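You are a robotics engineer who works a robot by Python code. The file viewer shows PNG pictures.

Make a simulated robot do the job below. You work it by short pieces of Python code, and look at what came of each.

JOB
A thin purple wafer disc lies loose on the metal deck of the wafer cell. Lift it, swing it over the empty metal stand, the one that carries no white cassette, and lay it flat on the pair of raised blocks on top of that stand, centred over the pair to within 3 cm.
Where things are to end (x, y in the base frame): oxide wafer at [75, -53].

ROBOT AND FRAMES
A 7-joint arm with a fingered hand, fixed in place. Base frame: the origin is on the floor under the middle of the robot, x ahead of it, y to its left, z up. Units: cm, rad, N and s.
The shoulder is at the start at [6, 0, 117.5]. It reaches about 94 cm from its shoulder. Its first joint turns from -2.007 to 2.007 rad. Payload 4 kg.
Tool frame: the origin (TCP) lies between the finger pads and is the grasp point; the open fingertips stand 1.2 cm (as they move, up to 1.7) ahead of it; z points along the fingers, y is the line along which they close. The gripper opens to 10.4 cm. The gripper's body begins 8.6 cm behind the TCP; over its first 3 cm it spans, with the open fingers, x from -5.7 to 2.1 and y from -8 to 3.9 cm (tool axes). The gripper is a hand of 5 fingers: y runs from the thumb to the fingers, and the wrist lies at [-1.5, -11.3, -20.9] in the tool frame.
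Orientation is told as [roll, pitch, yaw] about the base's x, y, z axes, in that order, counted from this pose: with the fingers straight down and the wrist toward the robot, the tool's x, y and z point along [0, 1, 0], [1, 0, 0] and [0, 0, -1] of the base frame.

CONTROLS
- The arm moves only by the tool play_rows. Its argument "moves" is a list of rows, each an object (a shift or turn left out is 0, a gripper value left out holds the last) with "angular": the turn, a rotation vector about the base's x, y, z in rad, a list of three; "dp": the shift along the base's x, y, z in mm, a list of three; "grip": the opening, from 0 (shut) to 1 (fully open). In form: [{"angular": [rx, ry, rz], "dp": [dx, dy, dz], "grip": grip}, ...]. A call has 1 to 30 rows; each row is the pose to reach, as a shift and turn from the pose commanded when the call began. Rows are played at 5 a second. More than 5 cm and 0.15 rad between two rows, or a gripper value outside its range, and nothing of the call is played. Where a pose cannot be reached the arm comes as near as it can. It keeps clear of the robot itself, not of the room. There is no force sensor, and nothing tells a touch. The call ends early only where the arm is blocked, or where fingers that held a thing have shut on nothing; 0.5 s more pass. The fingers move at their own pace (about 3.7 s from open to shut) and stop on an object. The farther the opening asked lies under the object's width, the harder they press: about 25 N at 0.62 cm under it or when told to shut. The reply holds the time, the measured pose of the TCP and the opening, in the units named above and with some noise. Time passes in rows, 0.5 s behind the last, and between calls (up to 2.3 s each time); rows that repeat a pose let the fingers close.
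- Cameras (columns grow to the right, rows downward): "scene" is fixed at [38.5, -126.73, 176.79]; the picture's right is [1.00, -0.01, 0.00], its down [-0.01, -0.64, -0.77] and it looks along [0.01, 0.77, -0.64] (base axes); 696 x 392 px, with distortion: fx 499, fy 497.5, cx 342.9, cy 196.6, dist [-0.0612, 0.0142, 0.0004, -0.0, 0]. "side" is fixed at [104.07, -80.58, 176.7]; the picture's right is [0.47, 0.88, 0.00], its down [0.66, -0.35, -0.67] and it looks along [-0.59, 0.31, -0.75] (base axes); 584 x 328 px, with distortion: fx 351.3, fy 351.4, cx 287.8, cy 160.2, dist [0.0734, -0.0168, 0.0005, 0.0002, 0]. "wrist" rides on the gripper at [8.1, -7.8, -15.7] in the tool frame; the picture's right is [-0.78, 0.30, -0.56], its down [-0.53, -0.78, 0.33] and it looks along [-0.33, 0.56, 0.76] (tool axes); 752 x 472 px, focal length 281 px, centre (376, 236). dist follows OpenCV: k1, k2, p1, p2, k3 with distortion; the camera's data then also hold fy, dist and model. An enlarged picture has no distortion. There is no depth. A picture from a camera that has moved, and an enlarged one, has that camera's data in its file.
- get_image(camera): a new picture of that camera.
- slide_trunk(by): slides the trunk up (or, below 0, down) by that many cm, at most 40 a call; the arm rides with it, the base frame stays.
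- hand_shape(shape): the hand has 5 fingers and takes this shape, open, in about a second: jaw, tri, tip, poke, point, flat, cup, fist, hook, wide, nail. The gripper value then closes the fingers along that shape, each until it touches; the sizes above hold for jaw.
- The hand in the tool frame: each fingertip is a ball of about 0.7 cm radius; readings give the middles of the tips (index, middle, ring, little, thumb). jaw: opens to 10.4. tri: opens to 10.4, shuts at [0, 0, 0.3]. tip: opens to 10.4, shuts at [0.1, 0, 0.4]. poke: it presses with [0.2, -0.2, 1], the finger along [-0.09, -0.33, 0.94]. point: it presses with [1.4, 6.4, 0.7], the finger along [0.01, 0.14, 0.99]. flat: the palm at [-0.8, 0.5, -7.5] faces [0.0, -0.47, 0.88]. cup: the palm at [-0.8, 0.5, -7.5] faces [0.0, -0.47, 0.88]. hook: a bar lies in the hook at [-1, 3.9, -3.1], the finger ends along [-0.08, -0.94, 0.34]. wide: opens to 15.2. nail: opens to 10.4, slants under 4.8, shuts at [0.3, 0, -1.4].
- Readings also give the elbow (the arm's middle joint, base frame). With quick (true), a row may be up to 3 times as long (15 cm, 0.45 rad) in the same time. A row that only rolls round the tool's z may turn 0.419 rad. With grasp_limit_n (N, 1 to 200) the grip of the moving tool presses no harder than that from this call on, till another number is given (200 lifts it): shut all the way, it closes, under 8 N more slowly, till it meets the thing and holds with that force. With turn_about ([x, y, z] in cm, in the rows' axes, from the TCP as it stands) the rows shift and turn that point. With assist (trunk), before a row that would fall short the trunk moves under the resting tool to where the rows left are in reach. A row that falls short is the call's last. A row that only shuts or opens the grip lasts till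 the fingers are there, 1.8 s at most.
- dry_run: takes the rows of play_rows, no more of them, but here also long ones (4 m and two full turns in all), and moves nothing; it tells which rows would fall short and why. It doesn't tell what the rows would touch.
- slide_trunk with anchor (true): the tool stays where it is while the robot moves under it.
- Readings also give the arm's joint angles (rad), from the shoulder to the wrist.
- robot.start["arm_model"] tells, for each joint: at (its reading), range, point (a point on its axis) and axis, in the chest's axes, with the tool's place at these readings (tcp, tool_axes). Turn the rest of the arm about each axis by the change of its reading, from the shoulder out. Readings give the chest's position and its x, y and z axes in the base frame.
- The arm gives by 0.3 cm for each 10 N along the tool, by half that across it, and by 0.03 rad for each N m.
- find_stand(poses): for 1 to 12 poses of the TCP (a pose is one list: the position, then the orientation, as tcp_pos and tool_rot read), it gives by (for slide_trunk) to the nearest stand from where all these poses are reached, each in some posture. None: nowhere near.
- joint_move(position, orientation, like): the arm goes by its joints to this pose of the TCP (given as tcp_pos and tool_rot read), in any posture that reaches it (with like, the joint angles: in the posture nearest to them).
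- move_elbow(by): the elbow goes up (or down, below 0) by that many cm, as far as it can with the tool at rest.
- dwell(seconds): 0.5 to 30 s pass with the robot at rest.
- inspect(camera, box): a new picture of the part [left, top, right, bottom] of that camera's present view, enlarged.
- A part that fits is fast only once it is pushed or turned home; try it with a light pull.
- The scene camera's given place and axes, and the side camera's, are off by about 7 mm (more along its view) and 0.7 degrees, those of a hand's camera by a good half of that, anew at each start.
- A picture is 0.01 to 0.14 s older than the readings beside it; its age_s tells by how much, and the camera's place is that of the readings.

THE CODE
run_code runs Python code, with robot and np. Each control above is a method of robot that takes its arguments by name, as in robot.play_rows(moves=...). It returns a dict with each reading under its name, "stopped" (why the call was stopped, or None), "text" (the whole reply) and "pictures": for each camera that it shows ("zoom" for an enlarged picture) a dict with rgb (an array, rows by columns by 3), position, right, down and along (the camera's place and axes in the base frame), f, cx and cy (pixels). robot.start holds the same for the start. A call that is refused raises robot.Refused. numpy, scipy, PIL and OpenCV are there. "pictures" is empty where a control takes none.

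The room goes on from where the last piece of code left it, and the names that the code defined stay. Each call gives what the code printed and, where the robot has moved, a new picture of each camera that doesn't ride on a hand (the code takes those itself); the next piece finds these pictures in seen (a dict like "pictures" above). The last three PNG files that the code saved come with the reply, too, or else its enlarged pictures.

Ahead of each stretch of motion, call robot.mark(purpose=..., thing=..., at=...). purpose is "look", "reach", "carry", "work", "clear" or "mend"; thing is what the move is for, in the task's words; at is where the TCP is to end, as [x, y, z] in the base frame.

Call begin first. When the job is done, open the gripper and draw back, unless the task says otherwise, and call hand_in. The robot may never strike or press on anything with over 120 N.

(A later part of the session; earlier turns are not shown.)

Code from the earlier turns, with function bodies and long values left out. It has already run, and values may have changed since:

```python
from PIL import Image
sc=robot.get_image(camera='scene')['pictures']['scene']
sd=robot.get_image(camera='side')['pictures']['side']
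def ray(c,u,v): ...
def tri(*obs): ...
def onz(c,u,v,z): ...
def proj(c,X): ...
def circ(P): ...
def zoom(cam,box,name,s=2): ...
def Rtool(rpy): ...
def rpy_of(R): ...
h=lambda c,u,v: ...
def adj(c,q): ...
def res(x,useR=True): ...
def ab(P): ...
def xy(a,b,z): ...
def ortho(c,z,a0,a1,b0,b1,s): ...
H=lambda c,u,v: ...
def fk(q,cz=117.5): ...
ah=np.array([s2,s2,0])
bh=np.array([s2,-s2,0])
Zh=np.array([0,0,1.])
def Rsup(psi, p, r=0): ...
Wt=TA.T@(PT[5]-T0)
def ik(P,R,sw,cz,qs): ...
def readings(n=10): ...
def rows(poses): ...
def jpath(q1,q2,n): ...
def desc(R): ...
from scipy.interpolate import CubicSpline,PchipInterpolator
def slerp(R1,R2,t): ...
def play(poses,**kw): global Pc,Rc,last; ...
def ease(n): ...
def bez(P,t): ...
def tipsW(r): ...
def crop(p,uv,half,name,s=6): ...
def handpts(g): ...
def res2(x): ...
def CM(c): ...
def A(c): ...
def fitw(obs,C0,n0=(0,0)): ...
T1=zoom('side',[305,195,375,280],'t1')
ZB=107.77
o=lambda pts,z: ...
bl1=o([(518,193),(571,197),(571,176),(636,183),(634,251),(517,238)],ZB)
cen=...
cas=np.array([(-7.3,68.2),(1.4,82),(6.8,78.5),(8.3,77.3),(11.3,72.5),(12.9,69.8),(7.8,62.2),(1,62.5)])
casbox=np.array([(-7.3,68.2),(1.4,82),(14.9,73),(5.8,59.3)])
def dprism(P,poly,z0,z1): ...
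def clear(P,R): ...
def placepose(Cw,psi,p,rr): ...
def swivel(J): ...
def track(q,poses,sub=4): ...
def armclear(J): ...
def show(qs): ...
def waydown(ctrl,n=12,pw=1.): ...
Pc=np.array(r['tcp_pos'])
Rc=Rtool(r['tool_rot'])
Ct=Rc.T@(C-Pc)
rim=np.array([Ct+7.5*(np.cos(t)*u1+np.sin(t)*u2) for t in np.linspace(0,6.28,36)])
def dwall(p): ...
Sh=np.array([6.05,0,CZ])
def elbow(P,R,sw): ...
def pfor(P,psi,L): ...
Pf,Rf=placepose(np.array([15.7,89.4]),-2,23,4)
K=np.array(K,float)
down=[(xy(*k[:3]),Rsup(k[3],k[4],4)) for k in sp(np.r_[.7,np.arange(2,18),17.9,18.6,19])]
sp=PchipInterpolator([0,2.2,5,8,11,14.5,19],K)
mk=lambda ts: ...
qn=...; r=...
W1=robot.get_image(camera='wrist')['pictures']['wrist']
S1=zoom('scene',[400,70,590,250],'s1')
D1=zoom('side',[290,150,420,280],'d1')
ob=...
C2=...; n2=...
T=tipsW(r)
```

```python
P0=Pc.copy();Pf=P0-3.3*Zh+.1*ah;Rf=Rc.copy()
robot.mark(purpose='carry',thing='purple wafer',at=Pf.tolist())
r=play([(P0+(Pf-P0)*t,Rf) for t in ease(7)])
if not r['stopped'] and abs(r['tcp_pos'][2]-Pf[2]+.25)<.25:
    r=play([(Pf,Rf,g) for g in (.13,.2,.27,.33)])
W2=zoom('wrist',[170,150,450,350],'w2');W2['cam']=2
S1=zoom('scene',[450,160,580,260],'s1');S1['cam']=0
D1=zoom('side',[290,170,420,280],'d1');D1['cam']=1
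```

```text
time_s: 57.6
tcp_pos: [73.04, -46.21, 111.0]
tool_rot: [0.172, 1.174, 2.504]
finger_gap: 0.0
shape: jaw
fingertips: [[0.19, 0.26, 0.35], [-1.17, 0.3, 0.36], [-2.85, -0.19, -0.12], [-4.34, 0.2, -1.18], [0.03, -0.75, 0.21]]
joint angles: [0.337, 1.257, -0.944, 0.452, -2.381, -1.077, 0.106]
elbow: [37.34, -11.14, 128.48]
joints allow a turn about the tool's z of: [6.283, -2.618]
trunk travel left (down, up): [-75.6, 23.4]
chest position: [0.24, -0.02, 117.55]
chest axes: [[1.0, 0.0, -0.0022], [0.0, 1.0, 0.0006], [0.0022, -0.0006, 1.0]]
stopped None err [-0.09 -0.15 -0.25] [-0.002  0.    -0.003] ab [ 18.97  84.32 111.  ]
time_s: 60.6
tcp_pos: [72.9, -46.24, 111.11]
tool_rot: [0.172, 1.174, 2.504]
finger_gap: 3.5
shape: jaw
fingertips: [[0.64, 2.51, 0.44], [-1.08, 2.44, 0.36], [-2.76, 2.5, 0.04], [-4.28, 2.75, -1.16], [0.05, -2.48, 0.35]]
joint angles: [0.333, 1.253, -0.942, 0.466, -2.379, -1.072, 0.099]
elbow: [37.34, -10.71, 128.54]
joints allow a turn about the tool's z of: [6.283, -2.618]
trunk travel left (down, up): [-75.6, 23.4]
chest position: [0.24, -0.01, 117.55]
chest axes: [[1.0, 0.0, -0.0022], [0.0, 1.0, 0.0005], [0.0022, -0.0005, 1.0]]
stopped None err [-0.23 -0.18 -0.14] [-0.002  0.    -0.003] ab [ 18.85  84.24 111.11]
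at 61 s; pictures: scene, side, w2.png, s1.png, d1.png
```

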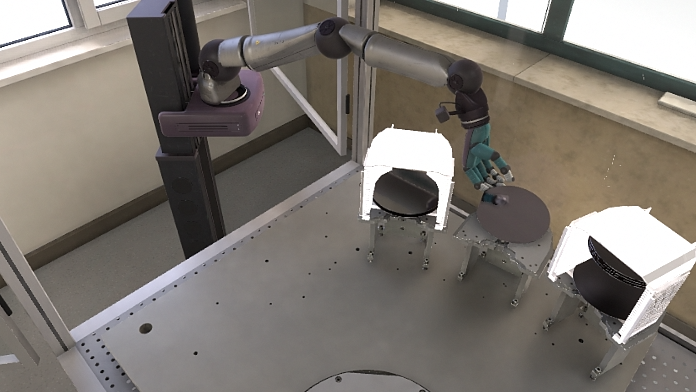

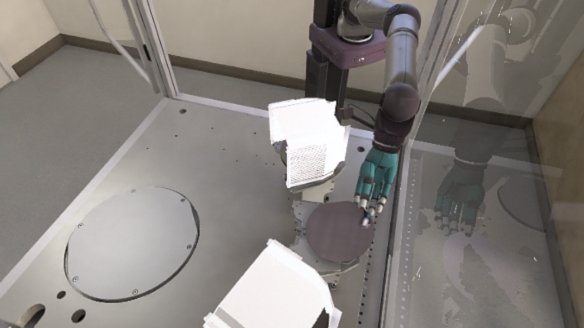

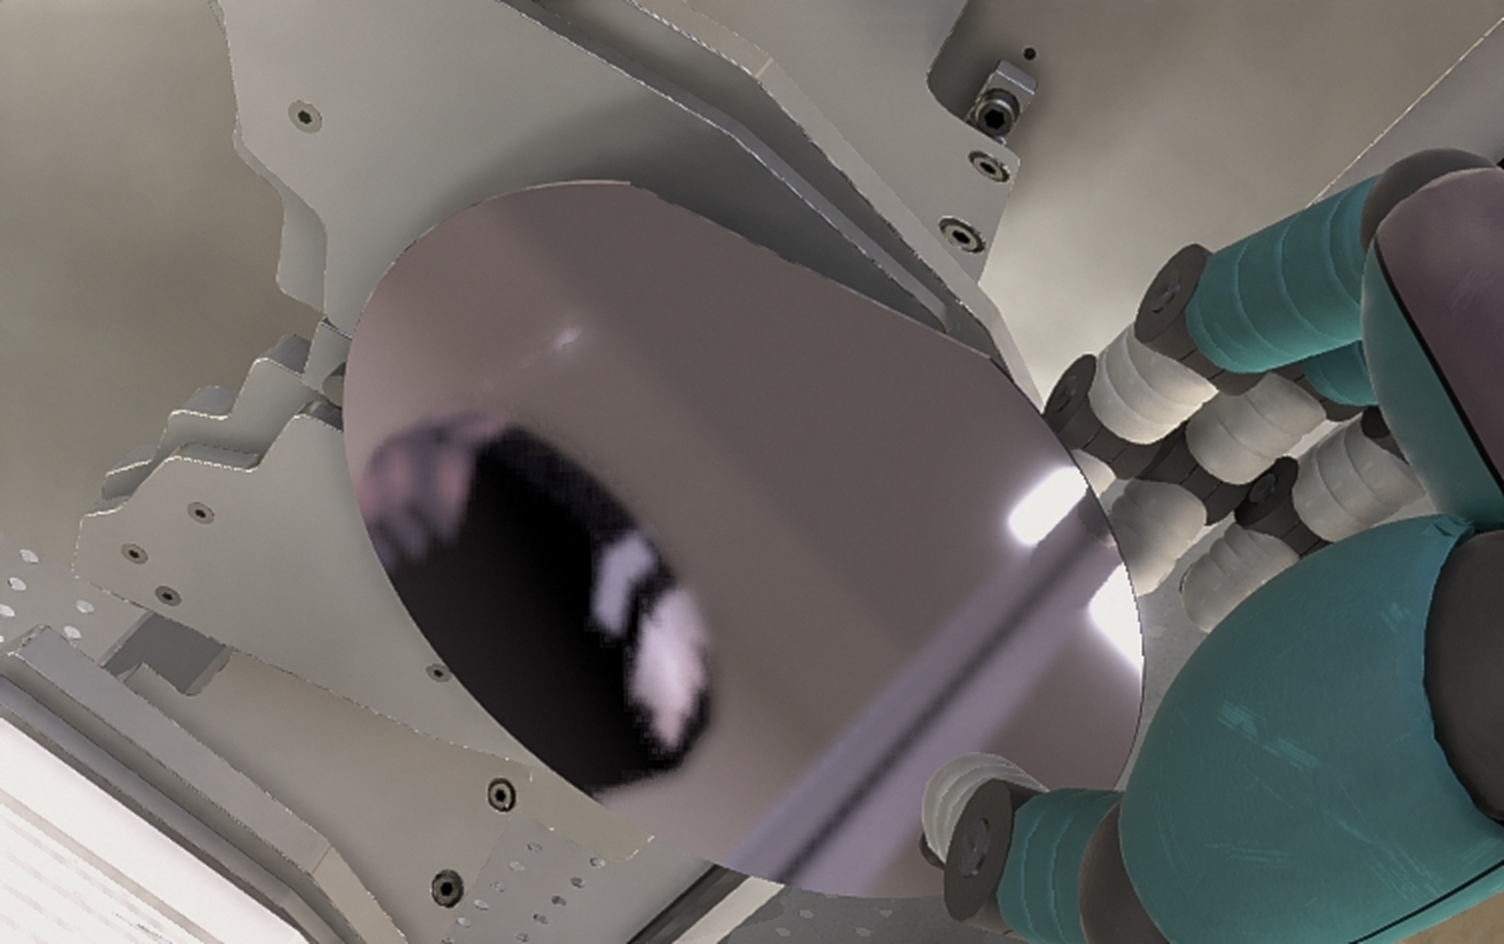

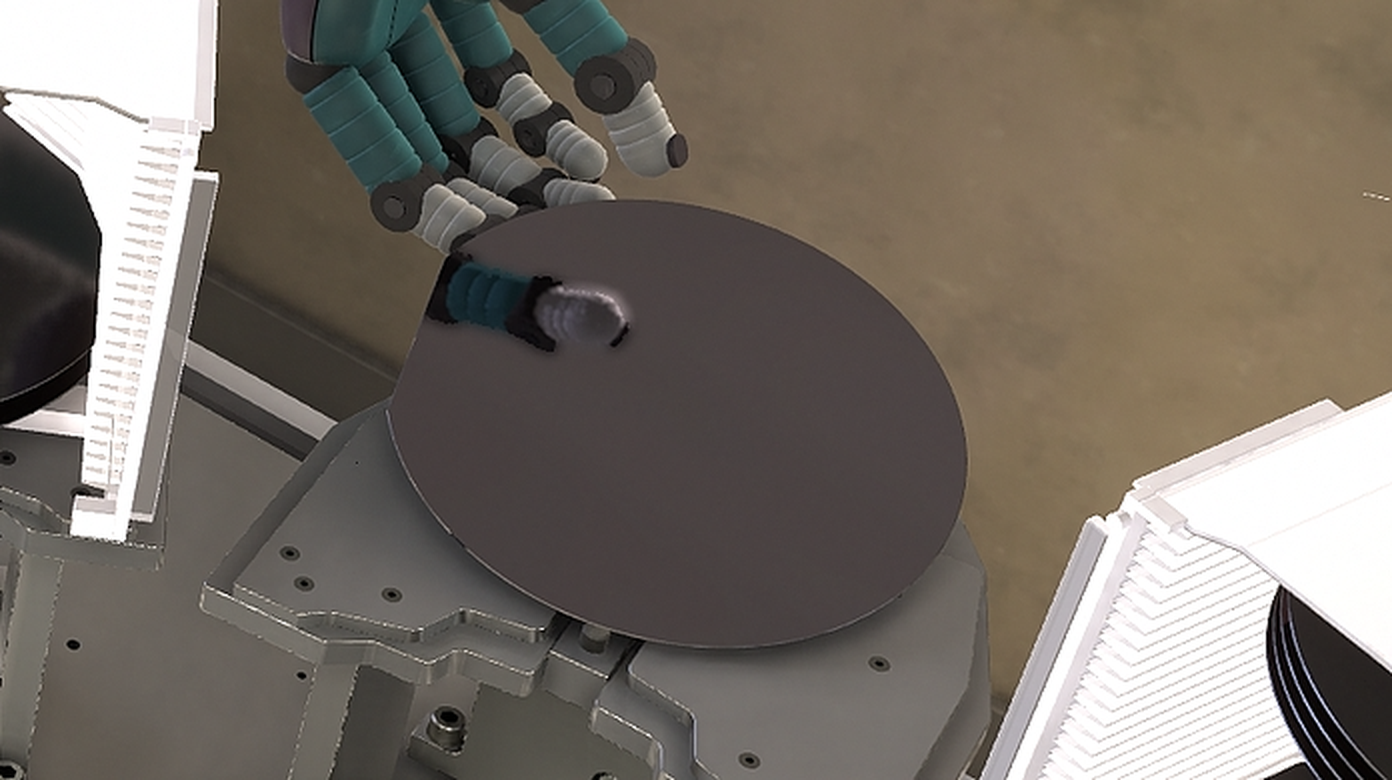

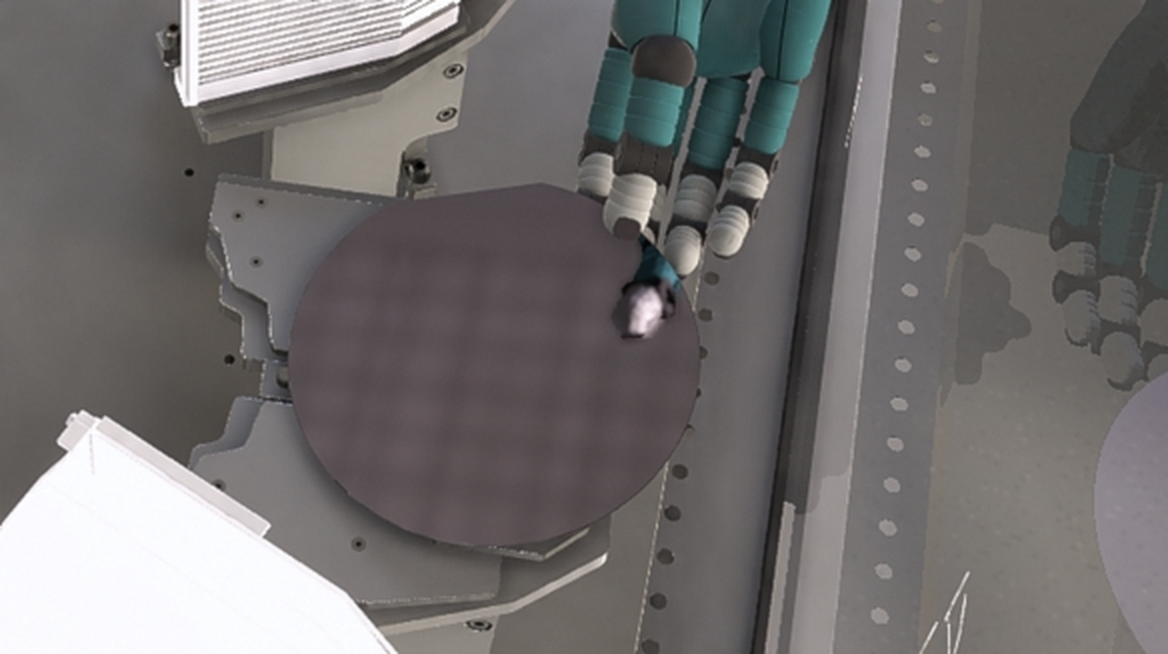

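```python
C,n=fitw([(S1,((387,410),(450,536),(560,612),(730,648),(880,605),(968,460),(900,310),(780,230),(640,199),(500,222))),(D1,((289,360),(320,262),(397,203),(540,183),(700,365),(660,470),(560,532),(480,544),(345,488)))],xy(15.6,89.3,108.7))
print([ab(t) for t in tipsW(r)])
if 14.6<ab(C)[0]<16.3:
    r=play([(Pf,Rf,g) for g in np.linspace(.38,.85,10)])
W2=zoom('wrist',[170,150,450,350],'w2');W2['cam']=2
S1=zoom('scene',[450,160,580,260],'s1');S1['cam']=0
D1=zoom('side',[290,170,420,280],'d1');D1['cam']=1
```

```text
centre [ 74.02 -52.11 108.3 ] [ 15.49  89.18 108.3 ] normal ab [-0.18  0.08  0.98] tilt 11.0 cost 5.2
[array([ 18.05,  83.68, 108.67]), array([ 19.78,  83.66, 108.65]), array([ 21.46,  83.36, 108.61]), array([ 23.01,  82.17, 108.73]), array([ 18.93,  85.52, 113.27])]
time_s: 64.7
tcp_pos: [72.94, -46.2, 111.11]
tool_rot: [0.174, 1.174, 2.505]
finger_gap: 8.64
shape: jaw
fingertips: [[0.64, 5.03, 0.47], [-1.13, 5.17, 0.46], [-2.75, 5.05, 0.04], [-4.12, 4.91, -1.53], [-0.03, -5.25, 0.3]]
joint angles: [0.333, 1.253, -0.944, 0.463, -2.379, -1.073, 0.101]
elbow: [37.34, -10.71, 128.54]
joints allow a turn about the tool's z of: [6.283, -2.618]
trunk travel left (down, up): [-75.6, 23.4]
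chest position: [0.24, -0.01, 117.55]
chest axes: [[1.0, 0.0, -0.0022], [0.0, 1.0, 0.0005], [0.0022, -0.0005, 1.0]]
stopped None err [-0.19 -0.14 -0.14] [-0.003  0.001 -0.004] ab [ 18.91  84.24 111.11]
at 65 s; pictures: scene, side, w2.png, s1.png, d1.png
```

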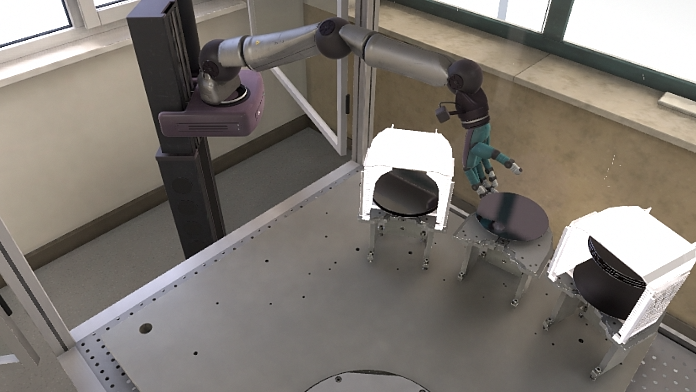

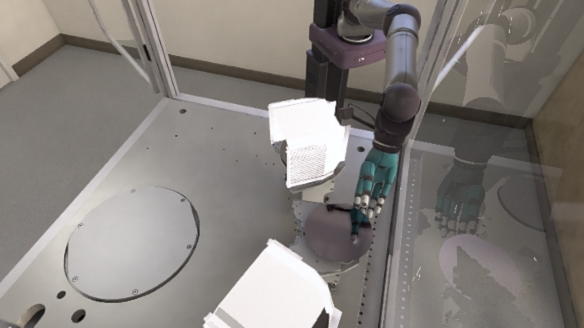

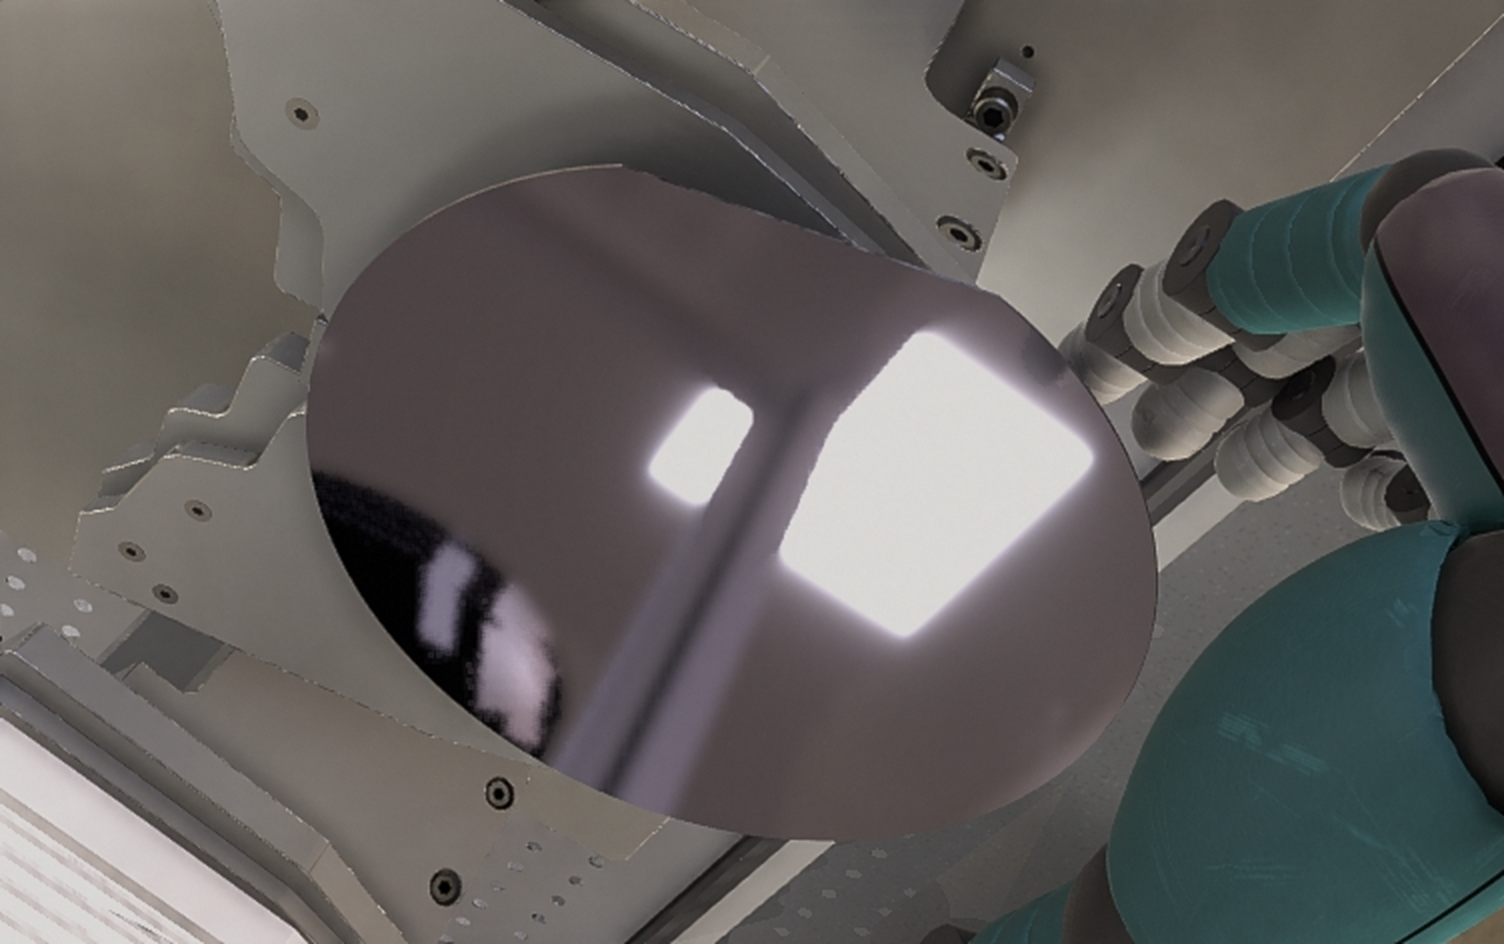

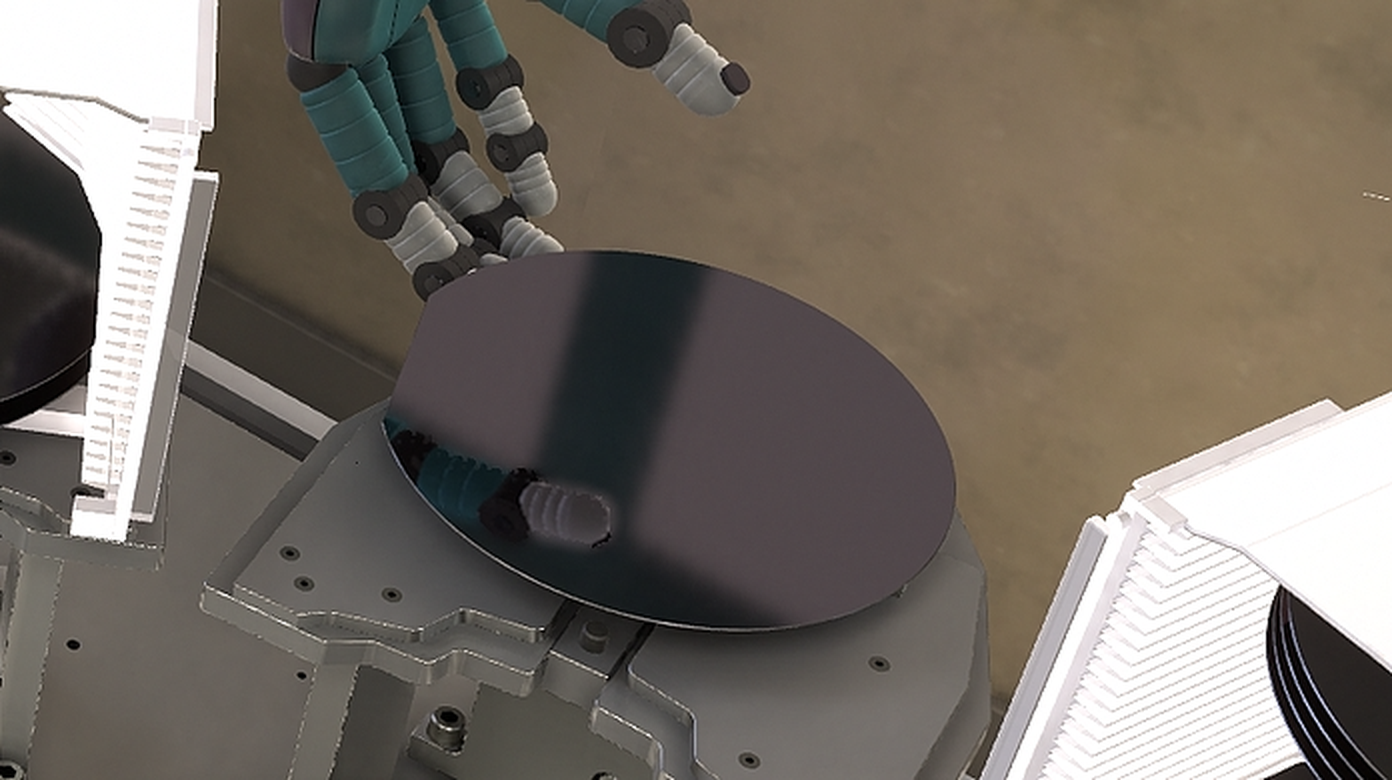

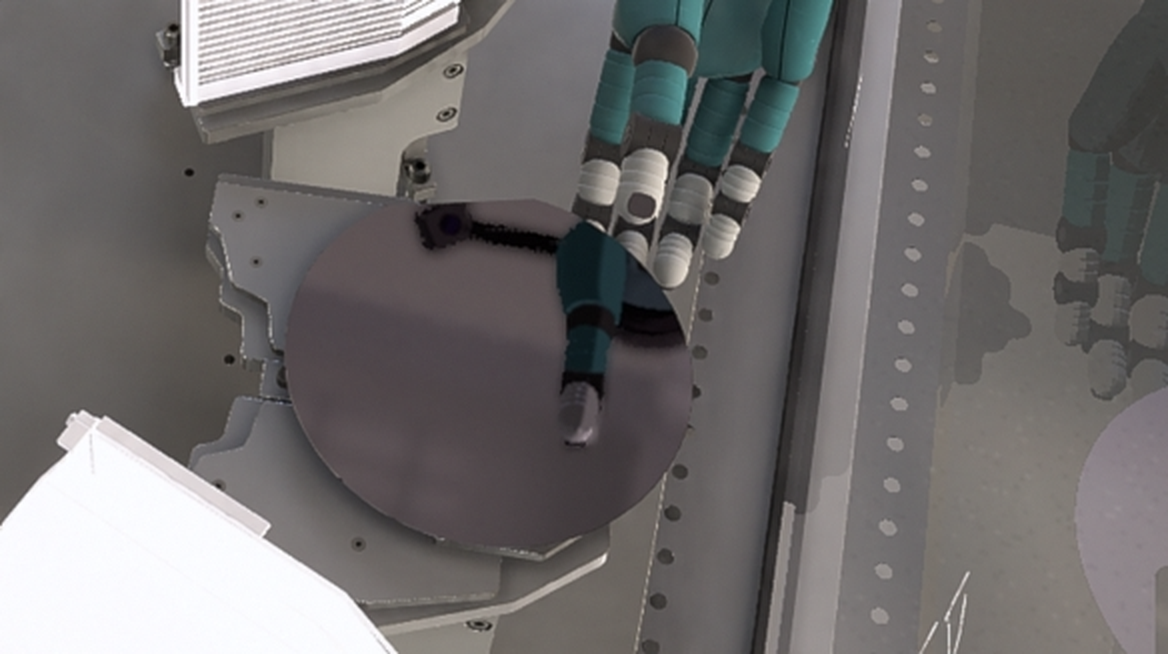

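```python
ob=[(S1,((383,425),(430,505),(530,578),(640,621),(740,630),(850,614),(930,555),(955,485),(900,370),(780,288),(620,250),(480,270))),(D1,((287,355),(320,262),(415,199),(525,199),(650,270),(693,380),(660,478),(580,535),(500,546),(380,512))),(W2,((306,420),(350,285),(470,194),(622,165),(997,294),(1110,420),(1158,585),(1100,735),(960,819),(830,840),(670,817),(480,722),(360,590)))]
Cfin,n=fitw(ob,xy(15.6,89.3,107.8));print('off goal',np.linalg.norm(Cfin[:2]-[75,-53]),'off pair',np.linalg.norm(ab(Cfin)[:2]-cen))
W0=ab(Pc+Rc@Wt);print(W0,desc(Rc))
def wb(a_,z_,L): s=ab(Sh);return s[1]+np.sqrt(L*L-(a_-s[0])**2-(z_-s[2])**2)
K=np.array([[*W0,-2,22.5],[W0[0],wb(W0[0],W0[2]+1.5,68.6),W0[2]+1.5,-2,31],[W0[0]+.2,wb(W0[0]+.2,W0[2]+7,68.9),W0[2]+7,-2,32],[W0[0]+.3,wb(W0[0]+.3,W0[2]+15,69),W0[2]+15,-2,29]])
sp=PchipInterpolator([0,4,8,13],K)
out=[]
for k in sp([.5,1.4,2.5,3.6,4.7,5.8,7,8.3,9.6,10.9,12,12.7,13]):
    R=Rsup(k[3],k[4],4);P=xy(*k[:3])-R@Wt;out.append((P,R))
    tp=np.array(r['fingertips'])@R.T+P;pp=handpts(.85)[:-1]@R.T+P
    dw=min(np.hypot(max(0,np.linalg.norm(t[:2]-Cfin[:2])-7.5),t[2]-.2-107.8)-.75 for t in tp)
    print(ab(P),'idx',ab(tp[0]),'wafer',round(dw,1),elbow(P,R,.9),elbow(P,R,1.2),clear(P,R),[float(round(min(dprism(ab(q),k,100,122.5) for q in pp),1)) for k in(cas,casbox)])
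print(robot.dry_run(moves=rows(out))['text'])
```

```text
centre [ 74.   -52.07 107.68] [ 15.51  89.14 107.68] normal ab [-0.01 -0.    1.  ] tilt 0.3 cost 13.9
off goal 1.3668349740151868 off pair 1.414255295397391
[ 21.96  69.32 129.59] [-2.  22.5  4. ]
[ 19.16  83.78 110.87] idx [ 18.23  82.15 106.14] wafer 1.1 (9.2, 8.9) (8.1, 7.9) [1.9 1.9 3.7] [5.8, 2.5]
[ 19.19  82.91 110.45] idx [ 18.26  81.07 105.79] wafer 1.7 (9.2, 9.0) (8.1, 8.0) [1.9 1.9 3.7] [5.4, 2.2]
[ 19.22  81.99 110.3 ] idx [ 18.3   79.94 105.73] wafer 2.4 (9.3, 9.0) (8.2, 8.0) [2.3 2.2 3.7] [5.0, 2.2]
[ 19.24  81.36 110.54] idx [ 18.32  79.19 106.02] wafer 2.7 (9.4, 9.1) (8.3, 8.1) [2.8 2.1 3.7] [4.7, 2.4]
[ 19.26  81.05 111.23] idx [ 18.35  78.83 106.73] wafer 2.7 (9.5, 9.2) (8.4, 8.3) [3.6 2.  3.7] [4.6, 2.2]
[ 19.32  80.65 112.57] idx [ 18.41  78.4  108.09] wafer 2.9 (9.6, 9.2) (8.6, 8.4) [5.  2.  3.7] [4.5, 2.1]
[ 19.41  80.15 114.44] idx [ 18.5   77.89 109.97] wafer 3.8 (9.8, 9.2) (8.8, 8.5) [4.9 2.1 3.6] [4.5, 2.0]
[ 19.46  79.64 116.45] idx [ 18.55  77.37 111.98] wafer 5.4 (10.1, 9.3) (9.1, 8.7) [4.7 2.2 3.5] [4.4, 2.1]
[ 19.49  79.16 118.5 ] idx [ 18.58  76.92 114.02] wafer 7.1 (10.2, 9.3) (9.2, 8.8) [4.5 2.4 3.5] [4.5, 2.2]
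[ 19.52  78.69 120.72] idx [ 18.6   76.51 116.21] wafer 9.1 (10.2, 9.3) (9.2, 8.8) [4.7 2.9 3.5] [4.5, 2.4]
[ 19.52  78.3  122.73] idx [ 18.61  76.19 118.19] wafer 11.0 (10.1, 9.3) (9.2, 8.7) [5.4 4.1 3.5] [4.5, 2.6]
[ 19.52  78.05 124.06] idx [ 18.6   75.99 119.5 ] wafer 12.2 (10.0, 9.3) (9.2, 8.7) [6.1 5.1 3.4] [4.4, 2.7]
[ 19.52  77.94 124.65] idx [ 18.6   75.9  120.07] wafer 12.8 (10.0, 9.3) (9.2, 8.7) [6.4 5.6 3.4] [4.4, 2.7]
every row is in reach
fingertips at the last pose, as now bent (base frame): [[66.6, -40.5, 119.9], [67.8, -39.3, 119.8], [68.7, -37.9, 119.9], [68.9, -36.0, 120.7], [70.9, -43.2, 128.9]]
at 65 s; pictures: scene, side
```

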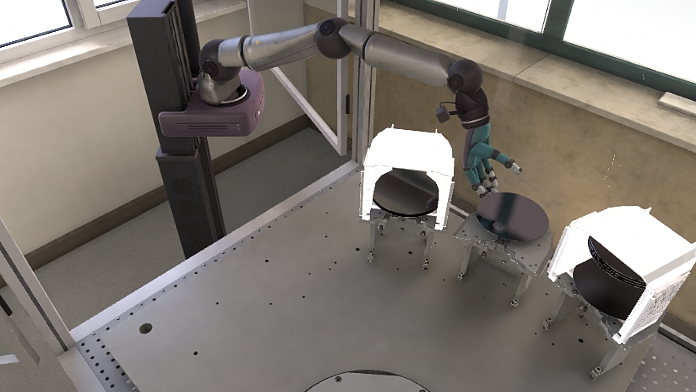

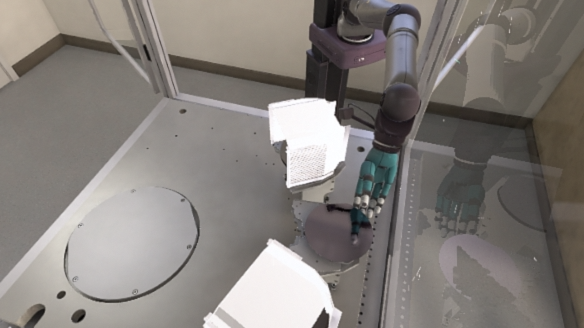

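```python
out=[(P+min(1,i/3)*.25*bh,R) for i,(P,R) in enumerate(out)]
d=robot.dry_run(moves=rows(out))['text'];print(d)
if d.startswith('every'):
    robot.mark(purpose='clear',thing='purple wafer',at=out[-1][0].tolist())
    r=play(out)
S1=zoom('scene',[450,160,580,260],'s1');S1['cam']=0
sc2=robot.get_image(camera='scene')['pictures']['scene'];sd2=robot.get_image(camera='side')['pictures']['side']
df=lambda a,b:np.clip(np.abs(a['rgb'].astype(int)-b['rgb'])*3,0,255).astype(np.uint8)
Image.fromarray(df(sc,sc2)).resize((1392,784)).save('diff1.png');Image.fromarray(df(sd,sd2)).resize((1168,656)).save('diff2.png')
```

```text
every row is in reach
fingertips at the last pose, as now bent (base frame): [[66.8, -40.7, 119.9], [68.0, -39.5, 119.8], [68.9, -38.1, 119.9], [69.1, -36.1, 120.7], [71.1, -43.4, 128.9]]
time_s: 67.9
tcp_pos: [68.88, -41.65, 124.59]
tool_rot: [0.124, 1.059, 2.465]
finger_gap: 8.64
shape: jaw
fingertips: [[0.64, 5.03, 0.47], [-1.13, 5.17, 0.46], [-2.75, 5.05, 0.04], [-4.12, 4.91, -1.53], [-0.03, -5.25, 0.3]]
joint angles: [0.354, 1.056, -0.915, 0.351, -2.452, -1.45, 0.12]
elbow: [34.5, -10.63, 134.84]
joints allow a turn about the tool's z of: [6.283, -2.967]
trunk travel left (down, up): [-75.6, 23.4]
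chest position: [0.22, 0.0, 117.53]
chest axes: [[1.0, 0.0, -0.0021], [0.0, 1.0, 0.0004], [0.0021, -0.0004, 1.0]]
stopped None err [-0.21 -0.16 -0.06] [0.001 0.001 0.001] ab [ 19.25  78.16 124.59]
at 68 s; pictures: scene, side, s1.png, diff1.png, diff2.png
```

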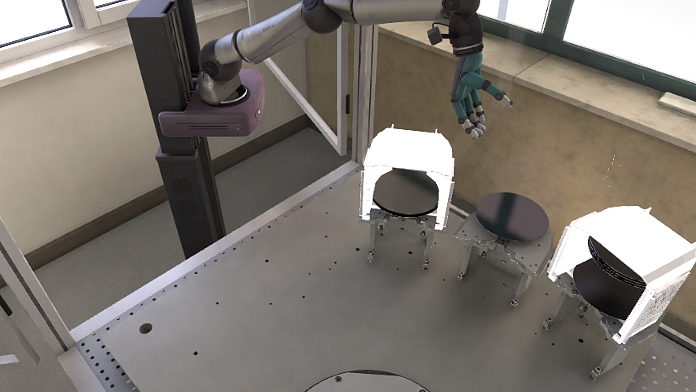

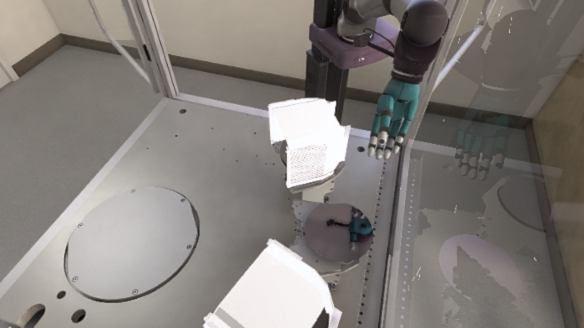

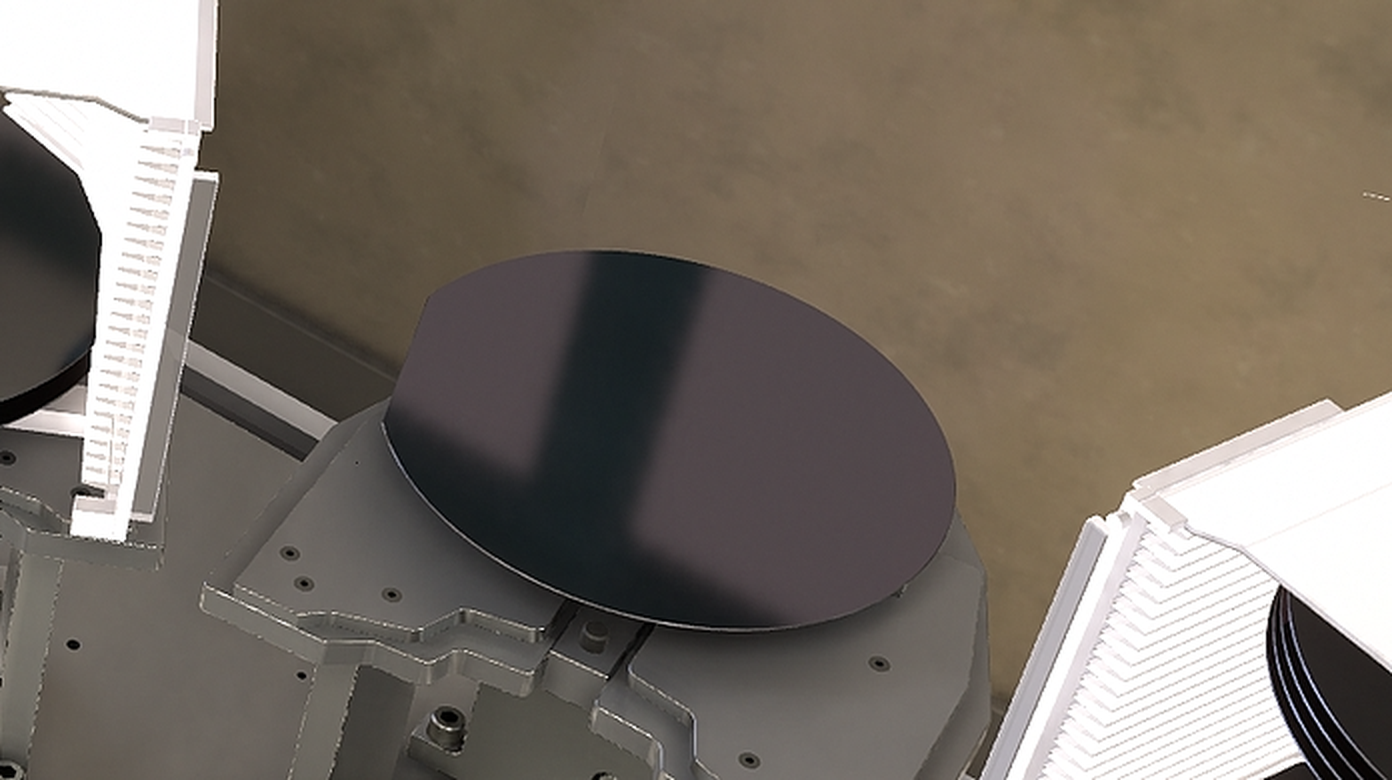

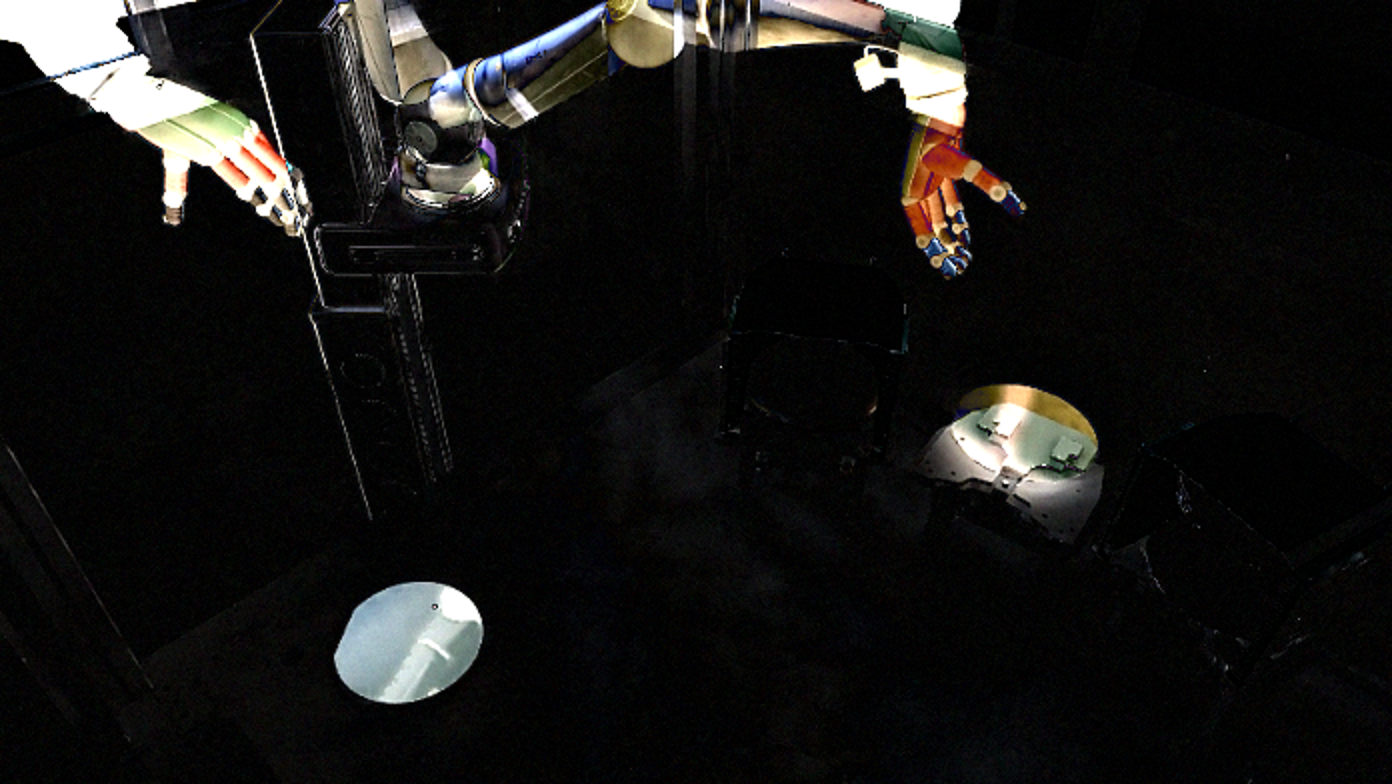

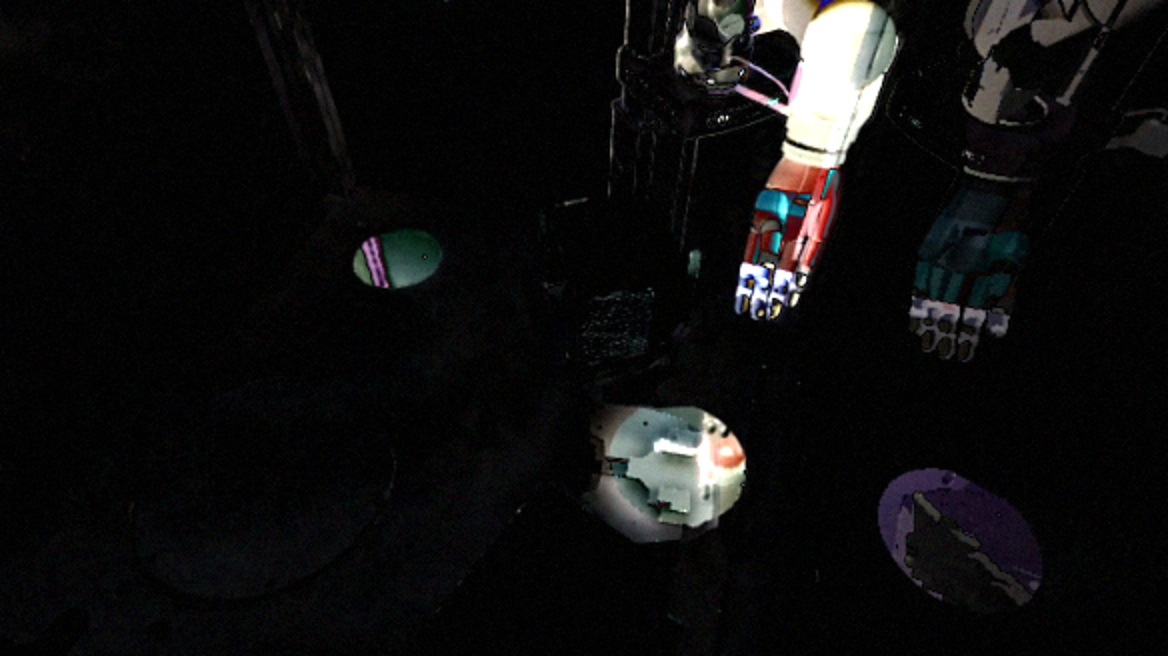

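Request:
hand_in()

```text
Handed in.
```

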